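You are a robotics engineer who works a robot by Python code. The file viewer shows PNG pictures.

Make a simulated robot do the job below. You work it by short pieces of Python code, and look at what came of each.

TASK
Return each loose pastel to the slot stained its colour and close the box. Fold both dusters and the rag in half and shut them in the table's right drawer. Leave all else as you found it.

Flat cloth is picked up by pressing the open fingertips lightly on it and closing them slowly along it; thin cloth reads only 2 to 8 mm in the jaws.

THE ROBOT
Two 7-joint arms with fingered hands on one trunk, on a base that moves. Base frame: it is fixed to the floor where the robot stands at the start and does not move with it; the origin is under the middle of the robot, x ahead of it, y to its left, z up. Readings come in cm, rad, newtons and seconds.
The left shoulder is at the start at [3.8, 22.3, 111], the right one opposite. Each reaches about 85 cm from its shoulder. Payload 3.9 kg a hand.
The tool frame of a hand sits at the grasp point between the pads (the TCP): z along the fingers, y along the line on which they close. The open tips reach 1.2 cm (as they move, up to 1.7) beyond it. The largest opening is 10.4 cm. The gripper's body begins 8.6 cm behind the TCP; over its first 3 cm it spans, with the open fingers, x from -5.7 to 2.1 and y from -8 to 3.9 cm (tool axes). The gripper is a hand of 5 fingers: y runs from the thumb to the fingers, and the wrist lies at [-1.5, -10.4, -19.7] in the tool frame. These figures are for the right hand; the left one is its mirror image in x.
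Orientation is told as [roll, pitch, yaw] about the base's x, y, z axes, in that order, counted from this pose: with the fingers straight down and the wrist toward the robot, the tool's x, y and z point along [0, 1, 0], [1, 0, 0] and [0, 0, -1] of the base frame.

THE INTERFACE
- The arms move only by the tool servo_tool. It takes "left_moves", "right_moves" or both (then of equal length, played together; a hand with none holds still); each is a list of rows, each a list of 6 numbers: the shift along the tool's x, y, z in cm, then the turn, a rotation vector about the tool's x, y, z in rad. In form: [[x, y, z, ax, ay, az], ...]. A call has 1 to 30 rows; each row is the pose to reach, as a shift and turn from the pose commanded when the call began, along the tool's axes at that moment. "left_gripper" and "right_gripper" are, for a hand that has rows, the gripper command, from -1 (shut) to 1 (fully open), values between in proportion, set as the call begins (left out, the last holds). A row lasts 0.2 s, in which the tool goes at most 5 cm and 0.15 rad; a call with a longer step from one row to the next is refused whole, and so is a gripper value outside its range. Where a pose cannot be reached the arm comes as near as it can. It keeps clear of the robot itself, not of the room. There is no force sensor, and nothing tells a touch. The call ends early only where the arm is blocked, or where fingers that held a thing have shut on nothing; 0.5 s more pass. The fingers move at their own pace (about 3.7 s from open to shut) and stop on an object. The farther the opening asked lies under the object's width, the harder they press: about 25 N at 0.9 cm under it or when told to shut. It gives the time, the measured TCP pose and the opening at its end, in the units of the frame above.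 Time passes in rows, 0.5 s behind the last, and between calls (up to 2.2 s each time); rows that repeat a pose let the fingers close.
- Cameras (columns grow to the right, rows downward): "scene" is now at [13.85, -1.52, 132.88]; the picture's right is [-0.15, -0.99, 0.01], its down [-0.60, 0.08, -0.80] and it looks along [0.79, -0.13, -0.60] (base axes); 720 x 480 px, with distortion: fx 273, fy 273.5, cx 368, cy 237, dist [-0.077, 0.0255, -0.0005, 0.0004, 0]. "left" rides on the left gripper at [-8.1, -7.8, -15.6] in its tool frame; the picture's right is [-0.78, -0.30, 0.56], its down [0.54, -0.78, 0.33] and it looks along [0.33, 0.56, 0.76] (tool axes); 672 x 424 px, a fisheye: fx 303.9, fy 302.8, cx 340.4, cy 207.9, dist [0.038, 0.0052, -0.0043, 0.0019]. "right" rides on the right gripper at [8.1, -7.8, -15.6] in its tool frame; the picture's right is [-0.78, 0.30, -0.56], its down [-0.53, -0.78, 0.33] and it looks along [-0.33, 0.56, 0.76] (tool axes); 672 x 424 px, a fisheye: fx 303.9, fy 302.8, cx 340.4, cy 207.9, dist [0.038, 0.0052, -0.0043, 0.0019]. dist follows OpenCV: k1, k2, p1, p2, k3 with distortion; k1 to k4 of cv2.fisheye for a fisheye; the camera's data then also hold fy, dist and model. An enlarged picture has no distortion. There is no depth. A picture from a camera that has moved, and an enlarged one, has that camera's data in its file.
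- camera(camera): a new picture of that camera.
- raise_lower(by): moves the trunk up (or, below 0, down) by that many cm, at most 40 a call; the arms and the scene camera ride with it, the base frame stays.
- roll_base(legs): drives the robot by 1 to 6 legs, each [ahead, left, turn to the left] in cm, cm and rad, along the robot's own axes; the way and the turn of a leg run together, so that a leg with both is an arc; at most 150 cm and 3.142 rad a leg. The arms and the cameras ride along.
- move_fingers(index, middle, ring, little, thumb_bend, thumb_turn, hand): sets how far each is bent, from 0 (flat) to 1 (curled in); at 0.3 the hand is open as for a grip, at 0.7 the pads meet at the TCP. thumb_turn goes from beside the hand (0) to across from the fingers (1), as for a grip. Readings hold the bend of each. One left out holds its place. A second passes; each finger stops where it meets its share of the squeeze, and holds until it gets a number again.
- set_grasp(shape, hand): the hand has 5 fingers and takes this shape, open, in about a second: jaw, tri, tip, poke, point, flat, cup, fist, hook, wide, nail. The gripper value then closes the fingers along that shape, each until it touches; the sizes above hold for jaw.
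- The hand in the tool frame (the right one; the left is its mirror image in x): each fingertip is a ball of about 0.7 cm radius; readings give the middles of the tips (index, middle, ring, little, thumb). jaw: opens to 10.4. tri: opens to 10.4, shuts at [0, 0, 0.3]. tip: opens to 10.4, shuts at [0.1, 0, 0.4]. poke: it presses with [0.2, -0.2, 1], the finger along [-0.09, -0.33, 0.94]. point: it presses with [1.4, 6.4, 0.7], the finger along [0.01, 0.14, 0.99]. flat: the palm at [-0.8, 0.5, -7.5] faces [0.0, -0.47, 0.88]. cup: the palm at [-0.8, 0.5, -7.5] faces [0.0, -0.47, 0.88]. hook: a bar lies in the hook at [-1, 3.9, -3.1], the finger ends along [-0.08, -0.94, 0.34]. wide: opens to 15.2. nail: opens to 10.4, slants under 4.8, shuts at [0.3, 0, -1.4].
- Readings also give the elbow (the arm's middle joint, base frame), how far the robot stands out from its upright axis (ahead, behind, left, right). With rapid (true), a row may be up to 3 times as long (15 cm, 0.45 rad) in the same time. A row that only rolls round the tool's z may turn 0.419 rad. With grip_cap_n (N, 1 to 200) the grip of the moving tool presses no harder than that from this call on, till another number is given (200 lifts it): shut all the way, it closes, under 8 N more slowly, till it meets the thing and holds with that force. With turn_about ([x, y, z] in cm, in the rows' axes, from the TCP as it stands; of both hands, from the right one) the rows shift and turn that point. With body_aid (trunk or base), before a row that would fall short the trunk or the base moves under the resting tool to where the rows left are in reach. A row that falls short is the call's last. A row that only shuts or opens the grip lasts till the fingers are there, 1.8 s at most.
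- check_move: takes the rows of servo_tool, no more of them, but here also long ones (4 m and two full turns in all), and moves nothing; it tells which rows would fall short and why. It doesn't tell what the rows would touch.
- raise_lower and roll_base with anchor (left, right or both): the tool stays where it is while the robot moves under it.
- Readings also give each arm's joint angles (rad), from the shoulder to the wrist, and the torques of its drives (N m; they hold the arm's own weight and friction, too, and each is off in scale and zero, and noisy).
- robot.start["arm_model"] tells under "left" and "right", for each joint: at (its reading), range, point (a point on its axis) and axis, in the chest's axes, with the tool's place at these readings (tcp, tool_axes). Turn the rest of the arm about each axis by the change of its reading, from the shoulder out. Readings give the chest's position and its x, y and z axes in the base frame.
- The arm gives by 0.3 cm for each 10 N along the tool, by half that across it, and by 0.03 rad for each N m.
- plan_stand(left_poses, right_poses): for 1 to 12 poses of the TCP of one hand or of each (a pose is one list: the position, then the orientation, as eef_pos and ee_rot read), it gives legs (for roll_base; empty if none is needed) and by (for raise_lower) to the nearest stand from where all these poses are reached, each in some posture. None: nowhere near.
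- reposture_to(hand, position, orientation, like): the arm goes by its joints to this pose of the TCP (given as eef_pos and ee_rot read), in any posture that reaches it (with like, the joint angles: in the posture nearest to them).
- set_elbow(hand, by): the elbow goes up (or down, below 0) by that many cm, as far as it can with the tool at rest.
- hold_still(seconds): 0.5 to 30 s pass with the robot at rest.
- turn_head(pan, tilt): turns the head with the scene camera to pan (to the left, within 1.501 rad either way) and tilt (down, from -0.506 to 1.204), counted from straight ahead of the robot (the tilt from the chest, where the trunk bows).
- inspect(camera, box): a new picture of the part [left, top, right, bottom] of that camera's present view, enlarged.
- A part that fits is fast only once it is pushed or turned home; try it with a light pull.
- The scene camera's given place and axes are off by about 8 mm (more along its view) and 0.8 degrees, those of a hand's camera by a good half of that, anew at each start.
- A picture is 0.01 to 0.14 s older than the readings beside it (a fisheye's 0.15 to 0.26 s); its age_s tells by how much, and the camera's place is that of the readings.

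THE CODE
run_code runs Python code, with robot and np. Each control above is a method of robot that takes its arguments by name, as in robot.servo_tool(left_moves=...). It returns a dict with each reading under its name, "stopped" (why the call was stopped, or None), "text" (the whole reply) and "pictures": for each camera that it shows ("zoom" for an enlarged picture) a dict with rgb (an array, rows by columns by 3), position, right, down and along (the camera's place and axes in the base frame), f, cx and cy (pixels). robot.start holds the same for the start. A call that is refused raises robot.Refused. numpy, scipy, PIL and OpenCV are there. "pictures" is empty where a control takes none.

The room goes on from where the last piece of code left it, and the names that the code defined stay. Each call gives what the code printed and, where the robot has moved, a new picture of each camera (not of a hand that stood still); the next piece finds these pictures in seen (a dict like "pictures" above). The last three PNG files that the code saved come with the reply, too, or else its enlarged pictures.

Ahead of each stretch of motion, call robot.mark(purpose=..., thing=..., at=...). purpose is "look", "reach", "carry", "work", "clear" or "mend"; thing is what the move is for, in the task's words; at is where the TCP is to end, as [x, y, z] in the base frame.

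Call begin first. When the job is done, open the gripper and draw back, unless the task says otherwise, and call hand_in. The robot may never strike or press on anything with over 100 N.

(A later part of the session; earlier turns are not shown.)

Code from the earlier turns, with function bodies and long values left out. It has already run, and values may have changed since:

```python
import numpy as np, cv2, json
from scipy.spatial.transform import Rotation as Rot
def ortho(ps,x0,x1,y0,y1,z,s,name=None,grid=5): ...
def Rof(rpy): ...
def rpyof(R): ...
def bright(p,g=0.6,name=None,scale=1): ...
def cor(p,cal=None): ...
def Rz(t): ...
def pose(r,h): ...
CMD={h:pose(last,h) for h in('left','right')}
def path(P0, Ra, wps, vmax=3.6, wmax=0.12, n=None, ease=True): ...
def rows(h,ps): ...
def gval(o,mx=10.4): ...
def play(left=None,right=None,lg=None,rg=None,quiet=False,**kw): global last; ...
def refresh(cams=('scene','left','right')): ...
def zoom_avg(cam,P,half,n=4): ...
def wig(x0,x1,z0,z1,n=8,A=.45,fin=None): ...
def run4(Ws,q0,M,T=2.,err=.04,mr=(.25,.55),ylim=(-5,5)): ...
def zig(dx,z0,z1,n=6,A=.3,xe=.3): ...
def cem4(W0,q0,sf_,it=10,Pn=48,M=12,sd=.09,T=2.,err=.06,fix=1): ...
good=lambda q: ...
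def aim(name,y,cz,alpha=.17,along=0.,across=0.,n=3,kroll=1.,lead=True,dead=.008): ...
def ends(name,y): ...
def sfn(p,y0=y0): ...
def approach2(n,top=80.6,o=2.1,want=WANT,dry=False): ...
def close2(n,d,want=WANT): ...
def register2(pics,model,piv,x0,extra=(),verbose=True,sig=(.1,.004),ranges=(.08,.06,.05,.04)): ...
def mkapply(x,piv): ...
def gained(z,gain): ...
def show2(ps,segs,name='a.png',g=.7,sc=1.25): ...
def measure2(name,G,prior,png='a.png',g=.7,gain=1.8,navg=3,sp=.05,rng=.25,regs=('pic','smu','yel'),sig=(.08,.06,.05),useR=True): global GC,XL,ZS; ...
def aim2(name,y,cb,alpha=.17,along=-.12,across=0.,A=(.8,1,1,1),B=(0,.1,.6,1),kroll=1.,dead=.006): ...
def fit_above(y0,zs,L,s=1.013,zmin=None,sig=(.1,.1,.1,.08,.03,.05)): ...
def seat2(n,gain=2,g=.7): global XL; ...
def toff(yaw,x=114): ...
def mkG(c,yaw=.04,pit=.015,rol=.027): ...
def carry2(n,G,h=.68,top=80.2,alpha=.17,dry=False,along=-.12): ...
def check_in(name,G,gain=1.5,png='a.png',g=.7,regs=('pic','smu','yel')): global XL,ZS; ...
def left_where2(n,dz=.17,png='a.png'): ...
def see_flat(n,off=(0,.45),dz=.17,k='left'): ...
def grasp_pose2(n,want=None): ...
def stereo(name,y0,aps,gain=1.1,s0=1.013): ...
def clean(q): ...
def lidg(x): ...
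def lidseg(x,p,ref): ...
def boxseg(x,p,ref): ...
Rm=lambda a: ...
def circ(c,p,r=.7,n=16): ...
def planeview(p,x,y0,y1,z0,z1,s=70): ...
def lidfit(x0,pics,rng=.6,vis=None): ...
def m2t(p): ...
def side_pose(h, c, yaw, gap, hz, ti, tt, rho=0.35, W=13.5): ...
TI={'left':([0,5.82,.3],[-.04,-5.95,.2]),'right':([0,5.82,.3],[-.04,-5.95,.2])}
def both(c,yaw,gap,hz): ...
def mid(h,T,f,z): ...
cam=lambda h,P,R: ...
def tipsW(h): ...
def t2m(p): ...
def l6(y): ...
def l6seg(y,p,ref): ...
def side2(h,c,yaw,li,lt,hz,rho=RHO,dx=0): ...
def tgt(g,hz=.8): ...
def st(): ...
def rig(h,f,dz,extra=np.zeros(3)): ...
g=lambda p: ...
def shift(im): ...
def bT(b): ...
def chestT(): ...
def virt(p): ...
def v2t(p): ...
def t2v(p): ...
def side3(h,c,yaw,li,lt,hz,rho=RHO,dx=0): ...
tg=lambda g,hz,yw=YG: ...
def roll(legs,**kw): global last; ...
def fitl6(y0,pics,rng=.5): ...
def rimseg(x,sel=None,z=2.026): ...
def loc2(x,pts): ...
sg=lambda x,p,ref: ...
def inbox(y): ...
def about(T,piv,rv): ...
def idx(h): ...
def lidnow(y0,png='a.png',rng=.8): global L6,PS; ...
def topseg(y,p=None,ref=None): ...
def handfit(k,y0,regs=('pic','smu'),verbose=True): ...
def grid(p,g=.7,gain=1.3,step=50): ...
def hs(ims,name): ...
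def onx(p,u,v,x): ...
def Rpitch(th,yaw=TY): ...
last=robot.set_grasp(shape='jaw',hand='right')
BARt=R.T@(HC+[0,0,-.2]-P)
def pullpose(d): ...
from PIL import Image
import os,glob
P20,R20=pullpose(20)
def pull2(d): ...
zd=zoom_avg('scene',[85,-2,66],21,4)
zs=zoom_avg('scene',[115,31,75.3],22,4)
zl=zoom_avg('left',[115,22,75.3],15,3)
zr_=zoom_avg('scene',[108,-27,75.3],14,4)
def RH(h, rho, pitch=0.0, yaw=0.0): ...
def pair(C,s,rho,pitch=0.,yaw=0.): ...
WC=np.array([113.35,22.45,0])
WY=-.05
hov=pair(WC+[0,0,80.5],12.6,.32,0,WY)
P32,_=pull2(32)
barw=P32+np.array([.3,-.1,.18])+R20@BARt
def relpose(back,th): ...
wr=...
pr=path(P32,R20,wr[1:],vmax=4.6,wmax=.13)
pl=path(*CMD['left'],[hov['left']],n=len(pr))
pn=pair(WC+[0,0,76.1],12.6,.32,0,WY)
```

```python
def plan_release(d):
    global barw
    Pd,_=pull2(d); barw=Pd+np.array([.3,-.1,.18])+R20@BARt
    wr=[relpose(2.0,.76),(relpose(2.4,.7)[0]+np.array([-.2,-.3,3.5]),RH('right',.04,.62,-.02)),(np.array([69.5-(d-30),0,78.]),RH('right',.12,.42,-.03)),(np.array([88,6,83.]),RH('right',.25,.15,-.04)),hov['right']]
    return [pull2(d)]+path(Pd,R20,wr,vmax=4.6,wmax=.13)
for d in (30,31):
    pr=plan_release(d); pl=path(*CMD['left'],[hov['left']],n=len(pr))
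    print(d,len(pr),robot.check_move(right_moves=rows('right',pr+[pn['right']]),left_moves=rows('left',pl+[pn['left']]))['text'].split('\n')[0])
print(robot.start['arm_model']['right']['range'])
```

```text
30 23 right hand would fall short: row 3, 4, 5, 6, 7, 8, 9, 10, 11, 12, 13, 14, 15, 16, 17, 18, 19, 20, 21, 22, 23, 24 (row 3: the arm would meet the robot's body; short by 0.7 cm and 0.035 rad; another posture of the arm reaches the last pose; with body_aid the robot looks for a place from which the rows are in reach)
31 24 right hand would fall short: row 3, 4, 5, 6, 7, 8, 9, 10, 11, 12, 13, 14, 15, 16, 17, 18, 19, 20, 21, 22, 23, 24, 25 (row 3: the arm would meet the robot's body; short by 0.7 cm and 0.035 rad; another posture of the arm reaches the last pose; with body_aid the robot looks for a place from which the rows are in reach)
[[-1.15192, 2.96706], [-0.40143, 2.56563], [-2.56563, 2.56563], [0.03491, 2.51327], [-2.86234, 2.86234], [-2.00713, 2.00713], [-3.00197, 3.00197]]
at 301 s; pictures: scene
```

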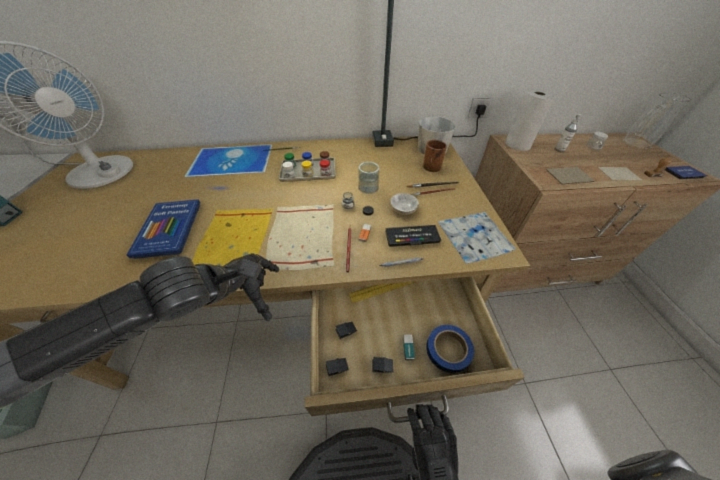

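```python
def plan_release(d,var):
    global barw
    Pd,_=pull2(d); barw=Pd+np.array([.3,-.1,.18])+R20@BARt
    th,yw,dy=var
    R1=Rz(yw*.5)@Rpitch(th); P1=barw-R1@(BARt+np.array([0,0,2.1]))+np.array([0,dy*.1,0])
    wr=[(P1,R1),(P1+np.array([0,dy*.6,3.5]),RH('right',.1,th-.03,yw)),(np.array([69.5-(d-30),dy,77.5]),RH('right',.2,.6,yw)),(np.array([88,3,83.]),RH('right',.28,.25,yw*.3)),hov['right']]
    return [pull2(d)]+path(Pd,R20,wr,vmax=4.6,wmax=.13)
import io,contextlib
for d in (30,32):
  for var in ((.855,0,0),(.855,0,-3),(.855,.15,-2),(.8,.25,-2),(.855,.3,-3)):
    pr=plan_release(d,var); pl=path(*CMD['left'],[hov['left']],n=len(pr))
    print(d,var,len(pr),robot.check_move(right_moves=rows('right',pr+[pn['right']]),left_moves=rows('left',pl+[pn['left']]))['text'].split('\n')[0][:230])
```

```text
30 (0.855, 0, 0) 23 right hand would fall short: row 3, 4, 5, 6, 7, 8, 9, 10, 11, 12, 13, 14, 15, 16, 17, 18, 19, 20, 21, 22, 23, 24 (row 3: the arm would meet the robot's body; short by 0.5 cm and 0.0 rad; another posture of the arm reaches the last
30 (0.855, 0, -3) 24 right hand would fall short: row 3, 4, 5, 6, 7, 8, 9, 10, 11, 12, 13, 14, 15, 16, 17, 18, 19, 20, 21, 22, 23, 24, 25 (row 3: the arm would meet the robot's body; short by 0.4 cm and 0.0 rad; another posture of the arm reaches the 
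30 (0.855, 0.15, -2) 25 right hand would fall short: row 11, 12, 13, 14, 15, 16, 17 (row 11: joint 4 at its end (1 is at the shoulder); short by 2.9 cm and 0.07 rad; another posture of the arm reaches the last pose; with body_aid the robot looks for a pl
30 (0.8, 0.25, -2) 25 right hand would fall short: row 11, 12, 13, 14, 15, 16 (row 11: joint 4 at its end (1 is at the shoulder); short by 1.1 cm and 0.035 rad; another posture of the arm reaches the last pose; with body_aid the robot looks for a place
30 (0.855, 0.3, -3) 27 right hand would fall short: row 13, 14, 15, 16, 17, 18 (row 13: joint 4 at its end (1 is at the shoulder); short by 3.3 cm and 0.07 rad; another posture of the arm reaches the last pose; with body_aid the robot looks for a place 
32 (0.855, 0, 0) 24 right hand would fall short: row 3, 4, 5, 6, 7, 8, 9, 10, 11, 12, 13, 14, 15, 16, 17, 18, 19, 20, 21, 22, 23, 24, 25 (row 3: the arm would meet the robot's body; short by 0.7 cm and 0.0 rad; another posture of the arm reaches the 
32 (0.855, 0, -3) 25 right hand would fall short: row 3, 4, 5, 6, 7, 8, 9, 10, 11, 12, 13, 14, 15, 16, 17, 18, 19, 20, 21, 22, 23, 24, 25, 26 (row 3: the arm would meet the robot's body; short by 0.4 cm and 0.0 rad; another posture of the arm reaches 
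32 (0.855, 0.15, -2) 26 right hand would fall short: row 11, 12, 13, 14, 15, 16, 17, 18, 19, 20 (row 11: joint 4 at its end (1 is at the shoulder); short by 2.1 cm and 0.052 rad; another posture of the arm reaches the last pose; with body_aid the robot l
32 (0.8, 0.25, -2) 26 right hand would fall short: row 11, 12, 13, 14, 15, 16, 17, 18, 19 (row 11: joint 4 at its end (1 is at the shoulder); short by 0.7 cm and 0.017 rad; another posture of the arm reaches the last pose; with body_aid the robot looks
32 (0.855, 0.3, -3) 27 right hand would fall short: row 12, 13, 14, 15, 16, 17, 18, 19 (row 12: joint 4 at its end (1 is at the shoulder); short by 0.7 cm and 0.017 rad; another posture of the arm reaches the last pose; with body_aid the robot looks for
at 301 s; pictures: scene
```

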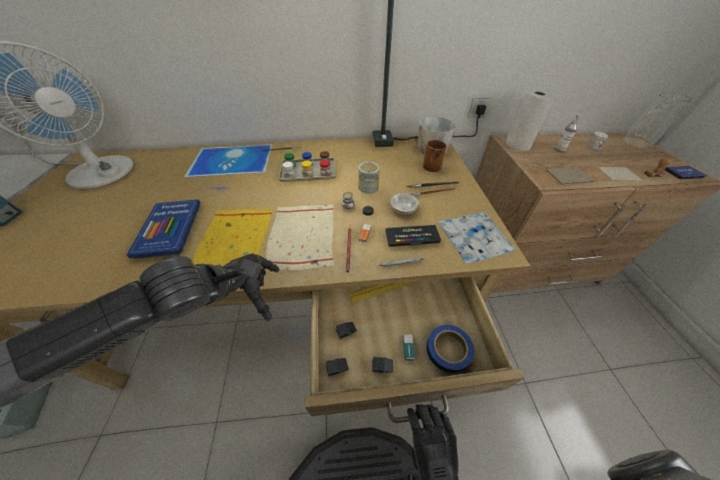

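```python
def plan_release(d,var):
    global barw
    Pd,_=pull2(d); barw=Pd+np.array([.3,-.1,.18])+R20@BARt
    th,yw,dy=var; o=d-30
    R1=Rz(yw*.5)@Rpitch(th); P1=barw-R1@(BARt+np.array([0,0,2.1]))+np.array([0,dy*.1,0])
    wr=[(P1,R1),(P1+np.array([0.2,dy*.6,4.2]),RH('right',.05,th,yw)),(np.array([69.-o,dy,75.6]),RH('right',.1,th-.03,yw)),(np.array([82,1,78.5]),RH('right',.2,.55,yw*.7)),(np.array([98,7,81.5]),RH('right',.29,.22,yw*.1)),hov['right']]
    return [pull2(d)]+path(Pd,R20,wr,vmax=4.7,wmax=.13)
for d in (30,32):
  for var in ((.855,.12,-1.5),(.855,.2,-2),(.82,.25,-2)):
    pr=plan_release(d,var); pl=path(*CMD['left'],[hov['left']],n=len(pr))
    print(d,var,len(pr),robot.check_move(right_moves=rows('right',pr+[pn['right']]),left_moves=rows('left',pl+[pn['left']]))['text'].split('\n')[0][:230])
for P,R in pr: print(np.round(P,1),np.round(rpyof(R),2))
```

```text
30 (0.855, 0.12, -1.5) 21 every row is in reach
30 (0.855, 0.2, -2) 21 every row is in reach
30 (0.82, 0.25, -2) 22 every row is in reach
32 (0.855, 0.12, -1.5) 22 every row is in reach
32 (0.855, 0.2, -2) 23 every row is in reach
32 (0.82, 0.25, -2) 23 every row is in reach
[64.3  0.3 66.7] [ 0.   -0.85 -0.04]
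[63.9  0.3 67. ] [-0.   -0.84 -0.01]
[63.4  0.2 67.4] [-0.   -0.83  0.03]
[63.1 -0.  68.1] [-0.   -0.82  0.08]
[63.1 -0.3 69.2] [ 0.01 -0.82  0.14]
[63.1 -0.8 70.8] [ 0.03 -0.82  0.21]
[63.3 -1.3 72.6] [ 0.05 -0.82  0.25]
[65.3 -1.8 74.7] [ 0.08 -0.81  0.26]
[68.3 -1.9 76.1] [ 0.11 -0.77  0.24]
[72.2 -1.4 76.9] [ 0.14 -0.72  0.22]
[76.6 -0.4 77.6] [ 0.17 -0.65  0.2 ]
[81.1  0.8 78.3] [ 0.19 -0.57  0.18]
[85.2  1.9 79.2] [ 0.22 -0.49  0.15]
[89.3  3.3 80.2] [ 0.25 -0.4   0.11]
[93.3  4.9 81. ] [ 0.27 -0.31  0.07]
[97.   6.5 81.5] [ 0.29 -0.24  0.03]
[100.3   8.2  81.5] [ 0.3  -0.18  0.01]
[103.4   9.8  81.5] [ 0.3  -0.13 -0.01]
[106.1  11.4  81.4] [ 0.31 -0.09 -0.02]
[108.4  12.9  81.2] [ 0.31 -0.06 -0.03]
[110.4  14.2  81. ] [ 0.32 -0.03 -0.04]
[111.9  15.3  80.7] [ 0.32 -0.01 -0.05]
[113.   16.2  80.5] [ 0.32  0.   -0.05]
at 301 s; pictures: scene
```

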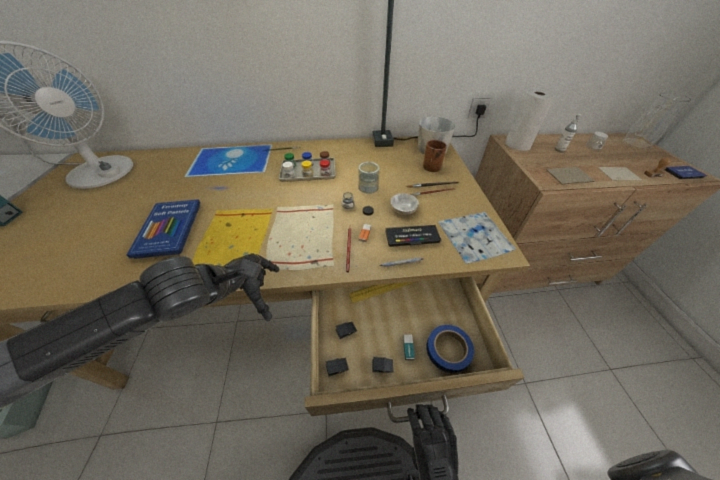

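```python
def pairpath(keys,s,rho,start,vmax=3.6,wmax=.1,n=None,ease=True):
    # keys: (C,pitch,yaw); start likewise; returns dict of pose lists
    C0,p0,y0=start
    mk=lambda p,y: Rz(y)@Rot.from_rotvec([0,-p,0]).as_matrix()
    ps=path(np.array(C0,float),mk(p0,y0),[(np.array(C,float),mk(p,y)) for C,p,y in keys],vmax,wmax,n,ease)
    out={'left':[],'right':[]}
    for C,R in ps:
        for h,sg in (('left',1),('right',-1)): out[h].append((C+R@np.array([0,sg*s/2,0]),R@Rof([-sg*rho,0,0])))
    return out
for yc in (0,):
    keys=[(WC+[-1,0,84],0,WY),(WC+[-6,-1,91],0,WY),([92,yc+3,91],.05,-.022),([92.5,yc,79],.1,-.022),([88,yc,71],.25,-.022),([83,yc,67.5],.35,-.022)]
    pp=pairpath(keys,12.6,.32,(WC+[0,0,76.1],0,WY),n=14)
    pr=plan_release(32,(.855,.14,-1.5)); pl=path(*CMD['left'],[hov['left']],n=len(pr))
    ii=[3,6,9,12,15,18,len(pr)-1]
    print(robot.check_move(right_moves=rows('right',[pr[i] for i in ii]+[pn['right']]+pp['right']),left_moves=rows('left',[pl[i] for i in ii]+[pn['left']]+pp['left']))['text'])
```

```text
every row is in reach
left fingertips at the last pose, as now bent (base frame): [[88.7, 5.6, 69.4], [81.4, 8.6, 71.4], [81.1, 10.3, 71.5], [80.9, 11.6, 71.8], [77.6, 6.2, 65.3]]
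right fingertips at the last pose, as now bent (base frame): [[83.0, -5.7, 67.7], [83.1, -7.4, 67.2], [83.4, -9.2, 67.0], [83.2, -10.9, 67.6], [82.0, -6.3, 67.2]]
at 301 s; pictures: scene
```

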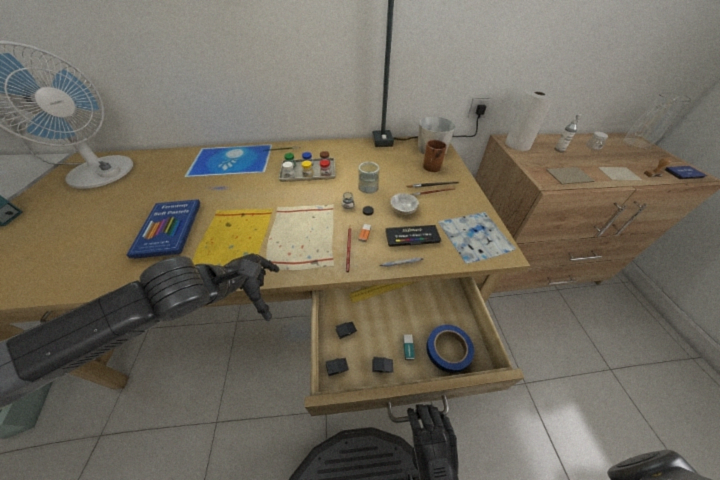

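```python
robot.mark(purpose='work',thing="table's right drawer",at=[float(v) for v in pull2(32)[0]])
r=play(right=[pull2(31),pull2(32)])
e=pose(r,'right')[0]-pull2(32)[0]
if not r['stopped'] and e[0]<.7 and r['right_opening']<.3:
    DTRAVEL=32
    pr=plan_release(32,(.855,.14,-1.5)); pr=[pr[0]]+pr
    pl=[CMD['left']]*3+path(*CMD['left'],[hov['left']],n=len(pr)-3)
    robot.mark(purpose='reach',thing='white duster',at=[float(v) for v in hov['right'][0]])
    play(left=pl,right=pr,lg=gval(5.6),rg=gval(2.4))
    print(last['left_shape'],last['left_fingertips'],last['right_shape'],last['right_fingertips'])
```

```text
right at [64.59  0.18 66.9 ] rpy [-0.037, -0.855, 0.0] err [ 0.28 -0.12  0.19] [-0.024, -0.005, 0.008] open 0.0 elb [47.1, -28.1, 84.1] t 302.0
left at [113.66  28.74  80.48] rpy [-0.319, 0.004, -0.047] err [-0.   -0.   -0.02] [0.001, 0.004, 0.003] open 5.51 elb [76.4, 50.6, 98.7] t 308.2
right at [112.86  16.08  80.53] rpy [0.314, 0.007, -0.051] err [-0.18 -0.08  0.03] [-0.006, 0.007, -0.001] open 2.69 elb [79.5, -11.4, 100.9] t 308.2
tip [[-0.04, 3.49, 0.38], [0.92, -0.42, -4.75], [2.56, -0.68, -5.54], [3.57, -0.82, -6.19], [-0.01, -3.62, 0.3]] jaw [[0.55, 1.87, 0.29], [-1.08, 1.97, 0.43], [-2.77, 2.03, -0.05], [-4.26, 2.21, -1.28], [0.05, -1.99, 0.31]]
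at 308 s; pictures: scene, right, left
```

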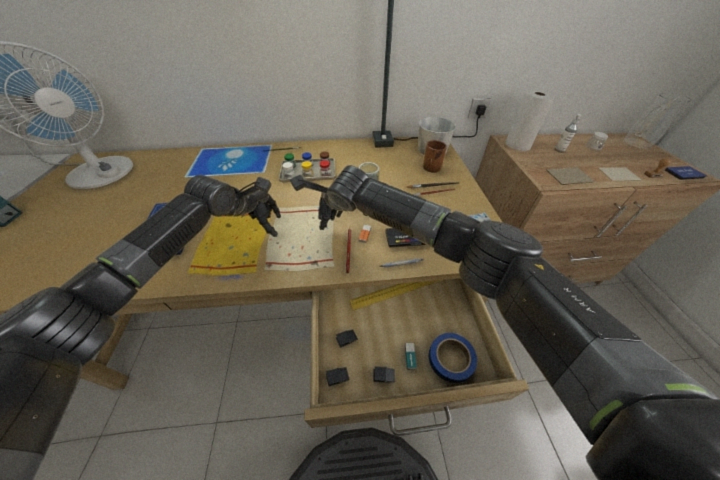

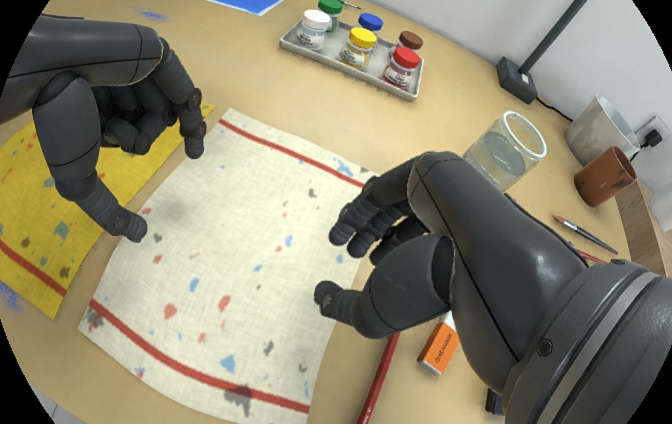

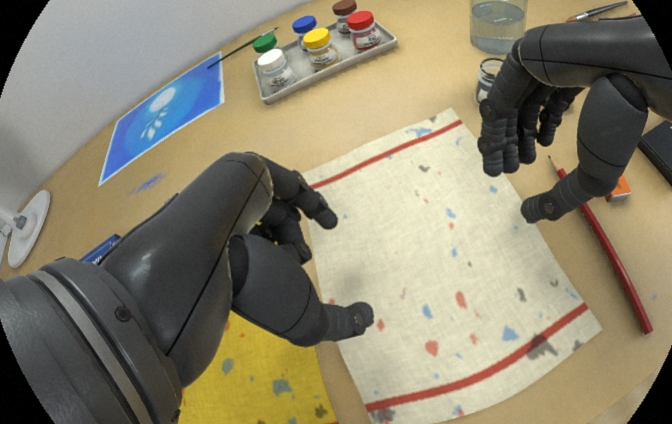

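```python
last=robot.set_grasp(shape='tip',hand='right')
print(last['right_fingertips'],last['right_opening'],pose(last,'right')[0],pose(last,'left')[0])
refresh()
wl=zoom_avg('left',[113.4,22.4,75.4],15,3); wr2=zoom_avg('right',[113.4,22.4,75.4],15,3)
a1=ortho([cor(wl)],98,129,9,36,75.45,26,'o1.png'); a2=ortho([cor(wr2)],98,129,9,36,75.45,26,'o2.png')
hs([np.array(Image.open('o1.png')),np.array(Image.open('o2.png'))],'a.png'); os.remove('o1.png'); os.remove('o2.png')
```

```text
[[-0.01, 5.77, 0.17], [-0.91, -0.33, -4.44], [-2.48, -0.8, -5.07], [-3.58, -0.91, -5.62], [0.01, -5.86, 0.18]] 9.93 [112.84  16.05  80.51] [113.64  28.78  80.44]
at 309 s; pictures: scene, right, a.png
```

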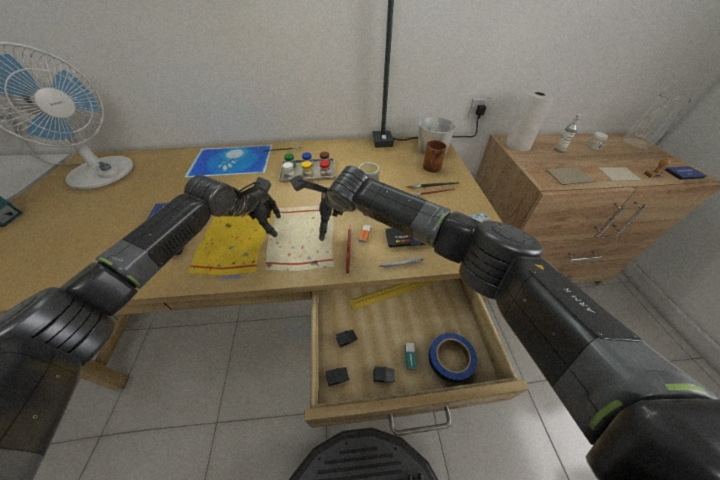

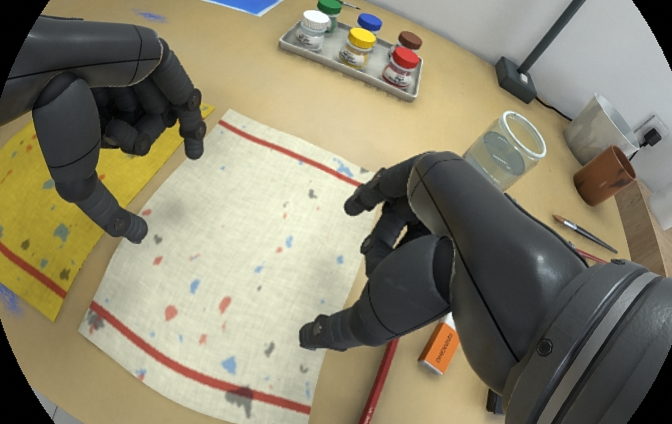

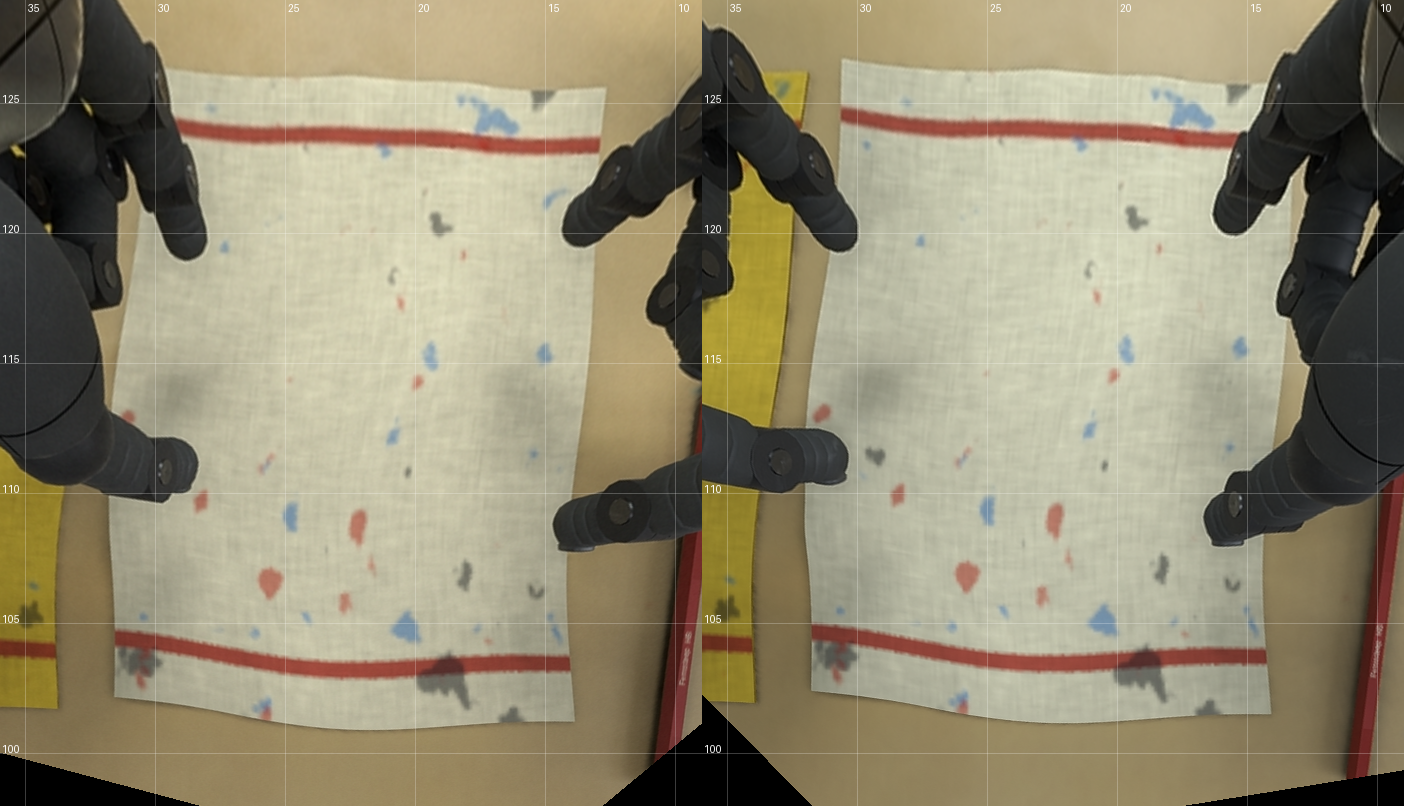

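```python
WC=np.array([113.65,22.45,0])
OFF={'left':np.array([0,0,0.]),'right':np.array([.17,.08,0.])}
def addoff(pp): return {h:[(P+OFF[h],R) for P,R in pp[h]] for h in pp}
pn=pair(WC+[0,0,76.25],12.6,.32,0,WY); pn={h:(pn[h][0]+OFF[h],pn[h][1]) for h in pn}
tq0={h:np.array(last[h+'_joint torques']) for h in TI}
robot.mark(purpose='reach',thing='white duster',at=[float(v) for v in pn['right'][0]])
pp={h:path(*CMD[h],[(pn[h][0]+[0,0,1.0],pn[h][1]),pn[h]],n=9) for h in TI}
play(left=pp['left'],right=pp['right'],rg=gval(5.6),grip_cap_n=20)
for h in TI: print(h,last[h+'_fingertips'],np.round(tipsW(h)[[0,4]],2).tolist(),np.round(np.array(last[h+'_joint torques'])-tq0[h],2))
refresh()
zs=[zoom_avg('left',pn['right'][0]+[0,0,0],5,2),zoom_avg('right',pn['left'][0],5,2)]
hs([bright(z,.8) for z in zs],'a.png')
```

```text
left at [113.9   28.77  76.25] rpy [-0.319, 0.004, -0.047] err [-0.06  0.03  0.  ] [0.001, 0.004, 0.003] open 5.51 elb [76.2, 49.4, 97.0] t 311.2
right at [113.4   16.09  76.22] rpy [0.314, 0.005, -0.052] err [-0.11 -0.15 -0.03] [-0.006, 0.005, -0.002] open 5.54 elb [78.9, -9.6, 99.1] t 311.2
left [[-0.04, 3.49, 0.38], [0.92, -0.42, -4.75], [2.56, -0.68, -5.54], [3.57, -0.82, -6.19], [-0.01, -3.62, 0.3]] [[117.38, 28.45, 75.89], [110.28, 28.84, 75.98]] [-0.93 -0.74 -0.54 -0.2   0.09 -0.14 -0.03]
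right [[-0.07, 3.51, 0.41], [-0.89, -0.42, -4.7], [-2.57, -0.65, -5.52], [-3.7, -0.81, -6.25], [0.01, -3.61, 0.29]] [[116.91, 15.97, 75.79], [109.8, 16.38, 75.97]] [-0.23 -1.28 -1.07  0.55  0.1   0.1   0.1 ]
at 311 s; pictures: scene, right, left, a.png
```

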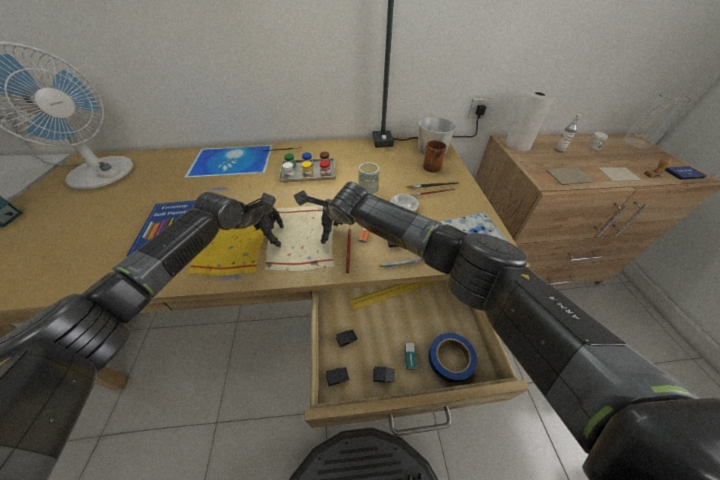

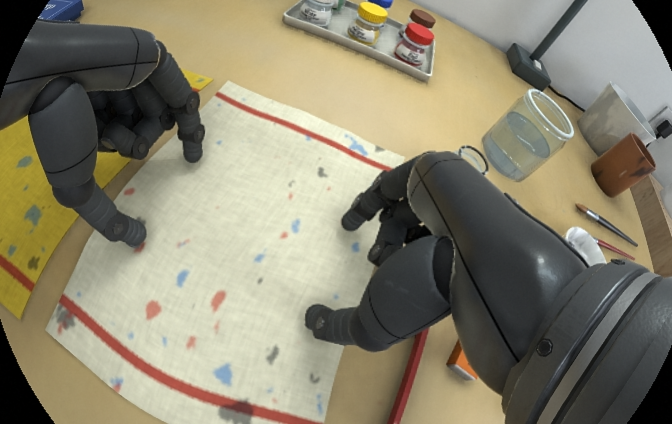

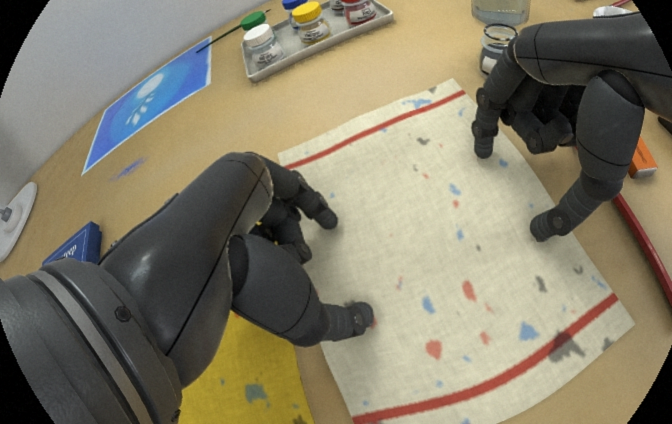

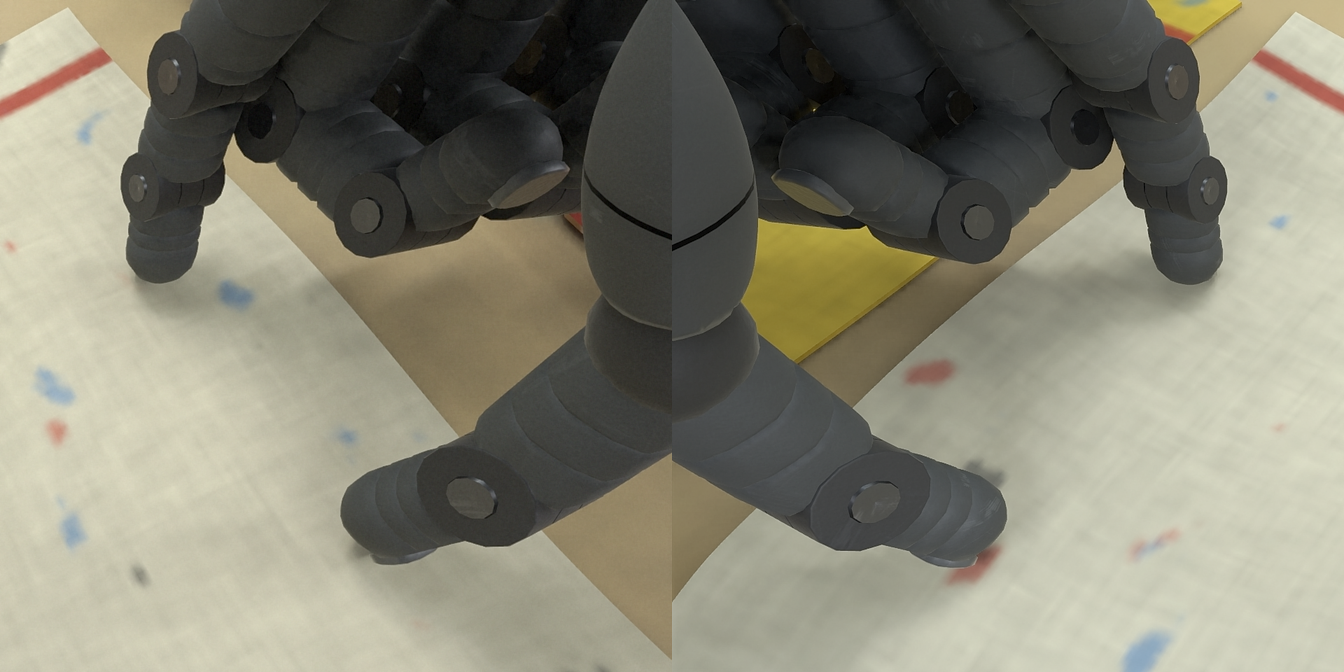

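```python
cl=zoom_avg('left',[112,22.4,75.4],9,3); cr=zoom_avg('right',[112,22.4,75.4],9,3)
import itertools
def sweep(pa,pb,box,zs=np.arange(74.2,76.6,.05),s=20):
    out=[]
    for z in zs:
        A_=ortho([pa],*box,z,s,None,0).astype(np.float32); B_=ortho([pb],*box,z,s,None,0).astype(np.float32)
        f=lambda I:(cv2.GaussianBlur(I,(0,0),1.5)-cv2.GaussianBlur(I,(0,0),10))
        a_,b_=f(A_),f(B_); out.append((a_*b_).sum()/np.sqrt((a_*a_).sum()*(b_*b_).sum()))
    i=int(np.argmax(out)); return round(float(zs[i]),2),round(float(out[i]),2)
V={'far':cor(zl),'hl':cor(wl),'hr':cor(wr2),'l':cor(cl),'r':cor(cr)}
for a_,b_ in itertools.combinations(V,2):
    print(a_,b_,sweep(V[a_],V[b_],(107,117,18.5,26)), np.round(V[a_]['position']-V[b_]['position'],1))
```

```text
far hl (75.05, 0.98) [-22.3  -1.    1. ]
far hr (74.9, 0.0) [-22.2   5.5   1.1]
far l (75.05, 0.96) [-22.5  -1.    5.2]
far r (74.9, 0.1) [-22.8   5.5   5.3]
hl hr (76.25, 0.67) [0.1 6.5 0.1]
hl l (74.75, 0.99) [-0.3  0.   4.2]
hl r (76.0, 0.72) [-0.5  6.5  4.4]
hr l (76.05, 0.58) [-0.3 -6.5  4.1]
hr r (74.2, 0.98) [-0.6 -0.   4.3]
l r (75.85, 0.66) [-0.3  6.4  0.2]
at 311 s; pictures: 2237_zoom.png, 2238_zoom.png, 2239_zoom.png
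```

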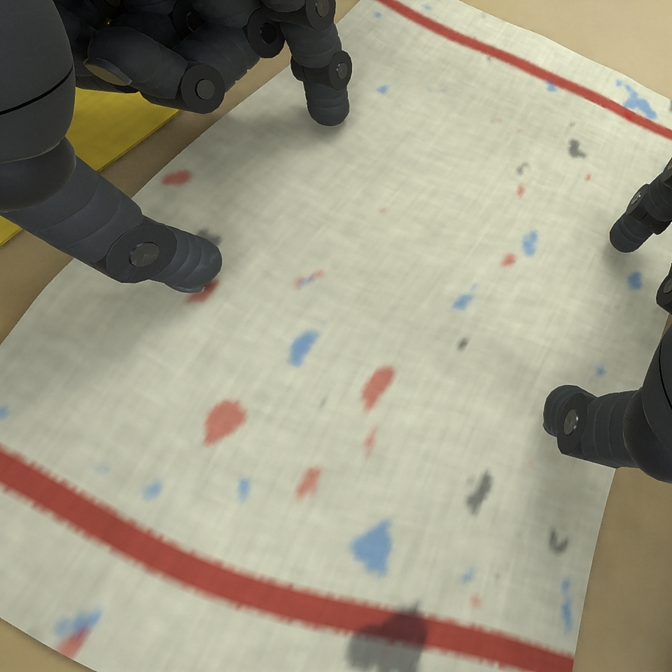

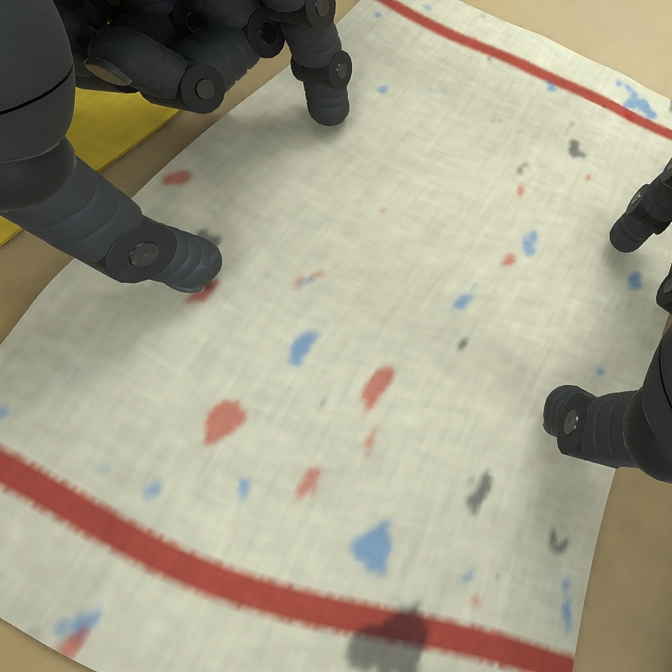

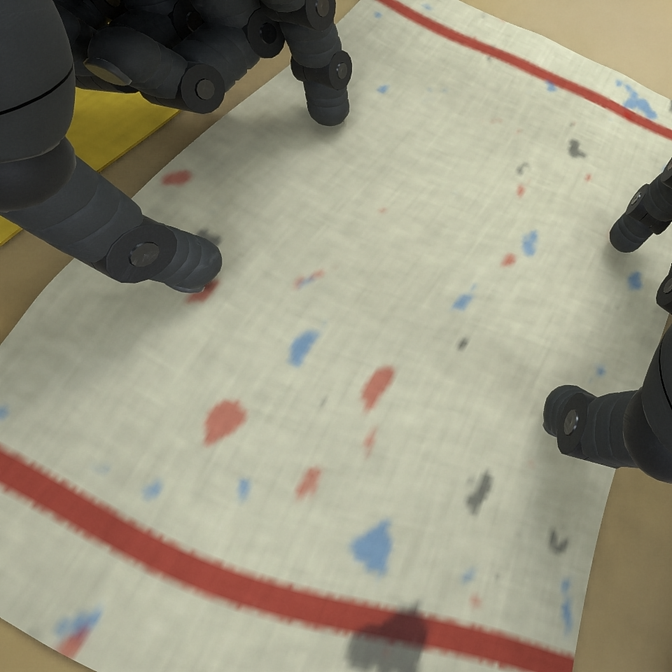

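```python
WC=np.array([113.8,22.45,0]); OFF={'left':np.array([0.05,0,0.]),'right':np.array([.12,.12,0.])}
pn=pair(WC+[0,0,75.8],12.6,.32,0,WY); pn={h:(pn[h][0]+OFF[h],pn[h][1]) for h in pn}
tq1={h:np.array(last[h+'_joint torques']) for h in TI}
pp={h:[(pn[h][0]+[0,0,.25],pn[h][1]),pn[h]] for h in TI}
play(left=pp['left'],right=pp['right'])
for h in TI: print(h,last[h+'_fingertips'],np.round(tipsW(h)[[0,4]],2).tolist(),np.round(np.array(last[h+'_joint torques'])-tq1[h],2))
refresh()
zs=[zoom_avg('left',pn['right'][0]+[0,0,0],5,2),zoom_avg('right',pn['left'][0],5,2)]
hs([bright(z,.8) for z in zs],'a.png')
```

```text
left at [114.1   28.75  76.23] rpy [-0.321, 0.002, -0.047] err [-0.06  0.01  0.43] [-0.001, 0.002, 0.003] open 5.61 elb [76.4, 49.0, 97.0] t 312.1
right at [113.46  16.21  76.17] rpy [0.318, 0.0, -0.051] err [-0.15 -0.07  0.37] [-0.002, 0.0, -0.001] open 5.54 elb [78.9, -9.3, 99.1] t 312.1
left [[0.05, 3.41, 0.44], [0.92, -0.42, -4.75], [2.56, -0.68, -5.54], [3.57, -0.82, -6.19], [0.07, -3.79, 0.31]] [[117.5, 28.5, 75.79], [110.31, 28.9, 75.92]] [-2.57 -0.44 -1.84 -1.3  -0.2  -0.37 -0.04]
right [[-0.07, 3.51, 0.41], [-0.89, -0.42, -4.7], [-2.57, -0.65, -5.52], [-3.7, -0.81, -6.25], [0.11, -3.64, 0.26]] [[116.97, 16.09, 75.76], [109.83, 16.58, 75.96]] [-4.01  0.51 -2.3  -1.06  0.16 -0.81 -0.17]
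at 312 s; pictures: scene, a.png
```

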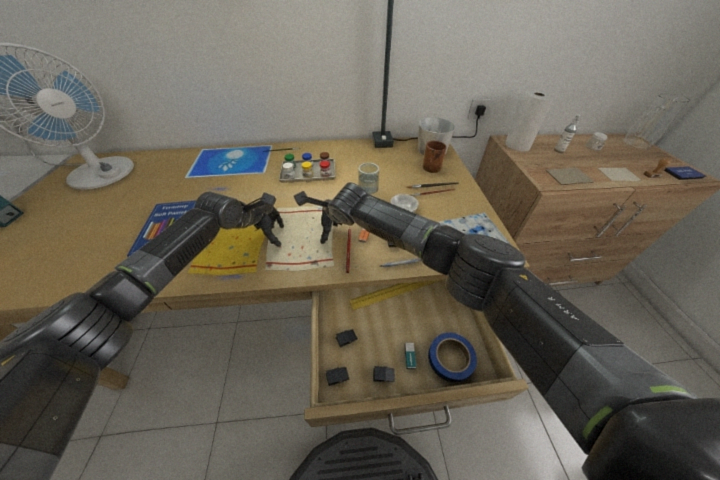

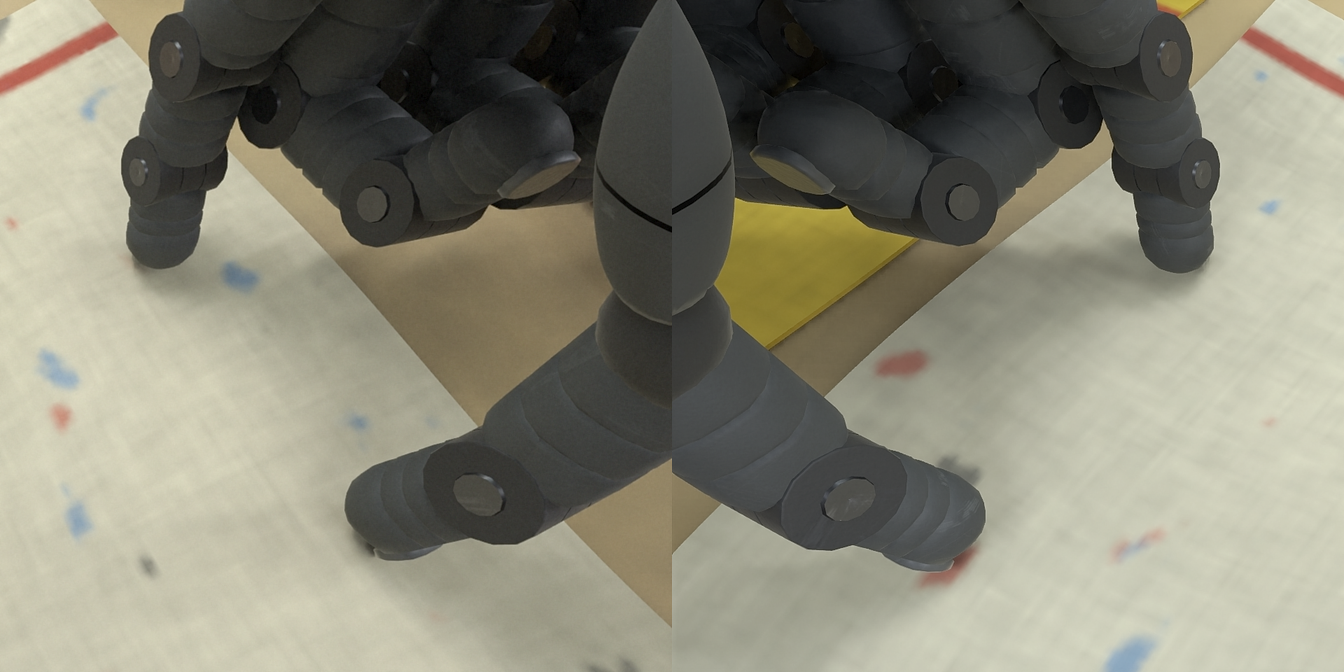

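```python
pn=pair(WC+[0,0,75.9],12.6,.32,0,WY); pn={h:(pn[h][0]+OFF[h],pn[h][1]) for h in pn}
play(left=[pn['left']]*3,right=[pn['right']]*3,lg=-1,rg=-1)
for h in TI: print(h,last[h+'_fingertips'],np.round(tipsW(h)[[0,4]],2).tolist(),np.round(np.array(last[h+'_joint torques'])-tq1[h],2))
refresh()
zs=[zoom_avg('left',pn['right'][0]+[0,2,0],7,2),zoom_avg('right',pn['left'][0]+[0,-2,0],7,2)]
hs([bright(z,.8) for z in zs],'a.png')
```

```text
left at [114.16  28.73  76.3 ] rpy [-0.321, 0.0, -0.047] err [-0.   -0.01  0.4 ] [-0.001, 0.0, 0.003] open 0.0 elb [76.4, 49.0, 97.0] t 316.7
right at [113.39  16.4   76.32] rpy [0.321, 0.003, -0.045] err [-0.22  0.12  0.42] [0.001, 0.003, 0.005] open 0.0 elb [78.9, -9.3, 99.1] t 316.7
left [[-0.15, 0.24, 0.39], [1.0, -0.17, -5.87], [2.45, -0.63, -6.49], [3.73, -0.62, -7.16], [-0.14, -1.1, 0.27]] [[114.39, 28.45, 75.98], [113.05, 28.56, 76.09]] [-3.14  0.29 -1.87 -0.82 -0.23 -0.51 -0.05]
right [[0.27, -0.04, 0.24], [-0.91, -0.32, -5.66], [-2.49, -0.68, -6.26], [-3.58, -0.71, -6.88], [-0.1, -0.83, 0.58]] [[113.36, 16.73, 76.18], [112.56, 16.53, 75.74]] [-4.7   2.57 -2.07 -1.72 -0.26 -1.05 -0.25]
at 317 s; pictures: scene, right, left, a.png
```

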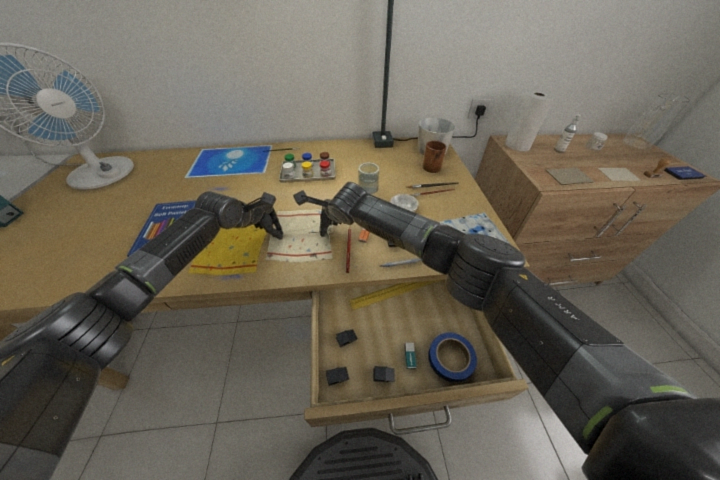

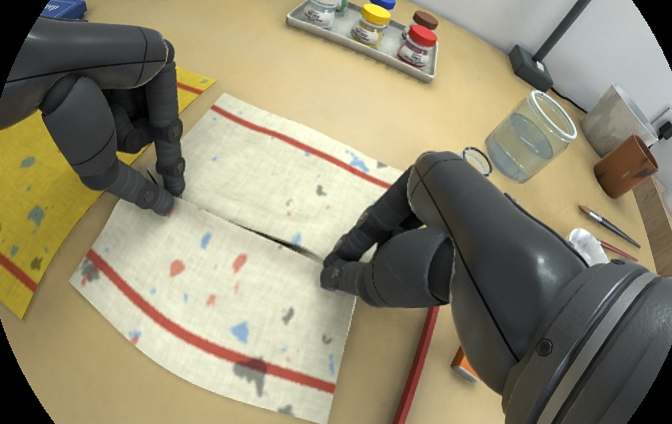

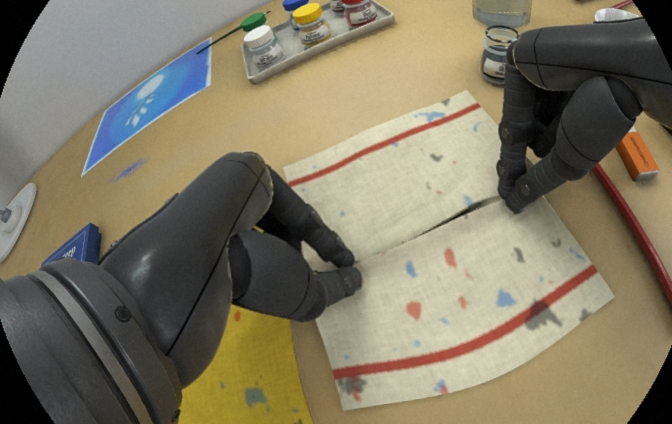

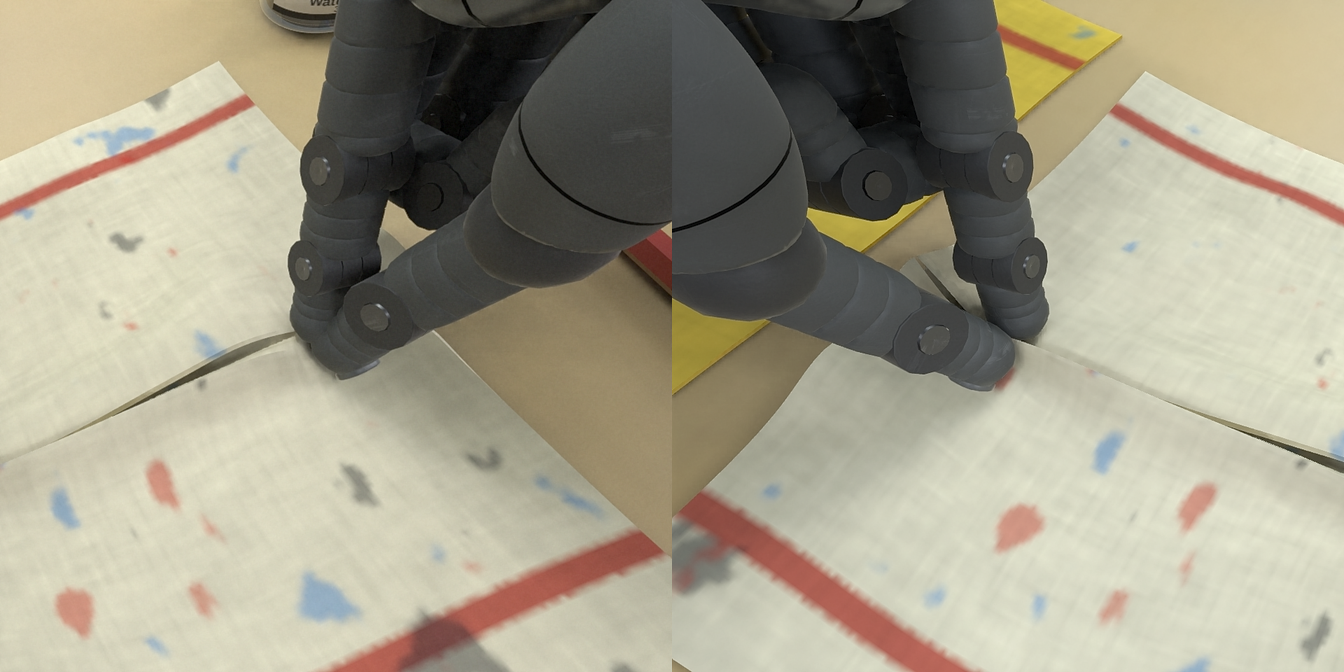

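```python
zs=[zoom_avg('left',[113.2,17,75.8],3,2),zoom_avg('right',[113.7,28.5,75.8],3,2)]
hs([bright(z,.7) for z in zs],'a.png')
zs=[zoom_avg('right',[113.2,17,75.8],3,2),zoom_avg('left',[113.7,28.5,75.8],3,2)]
hs([bright(z,.7) for z in zs],'b.png')
c1=zoom_avg('left',[113.4,22.4,75.4],13,2); c2=zoom_avg('right',[113.4,22.4,75.4],13,2)
a1=ortho([cor(c1)],98,129,9,36,75.2,26,'o1.png'); a2=ortho([cor(c2)],98,129,9,36,75.2,26,'o2.png')
hs([np.array(Image.open('o1.png')),np.array(Image.open('o2.png'))],'c.png'); os.remove('o1.png'); os.remove('o2.png')
```

```text
at 317 s; pictures: a.png, b.png, c.png
```

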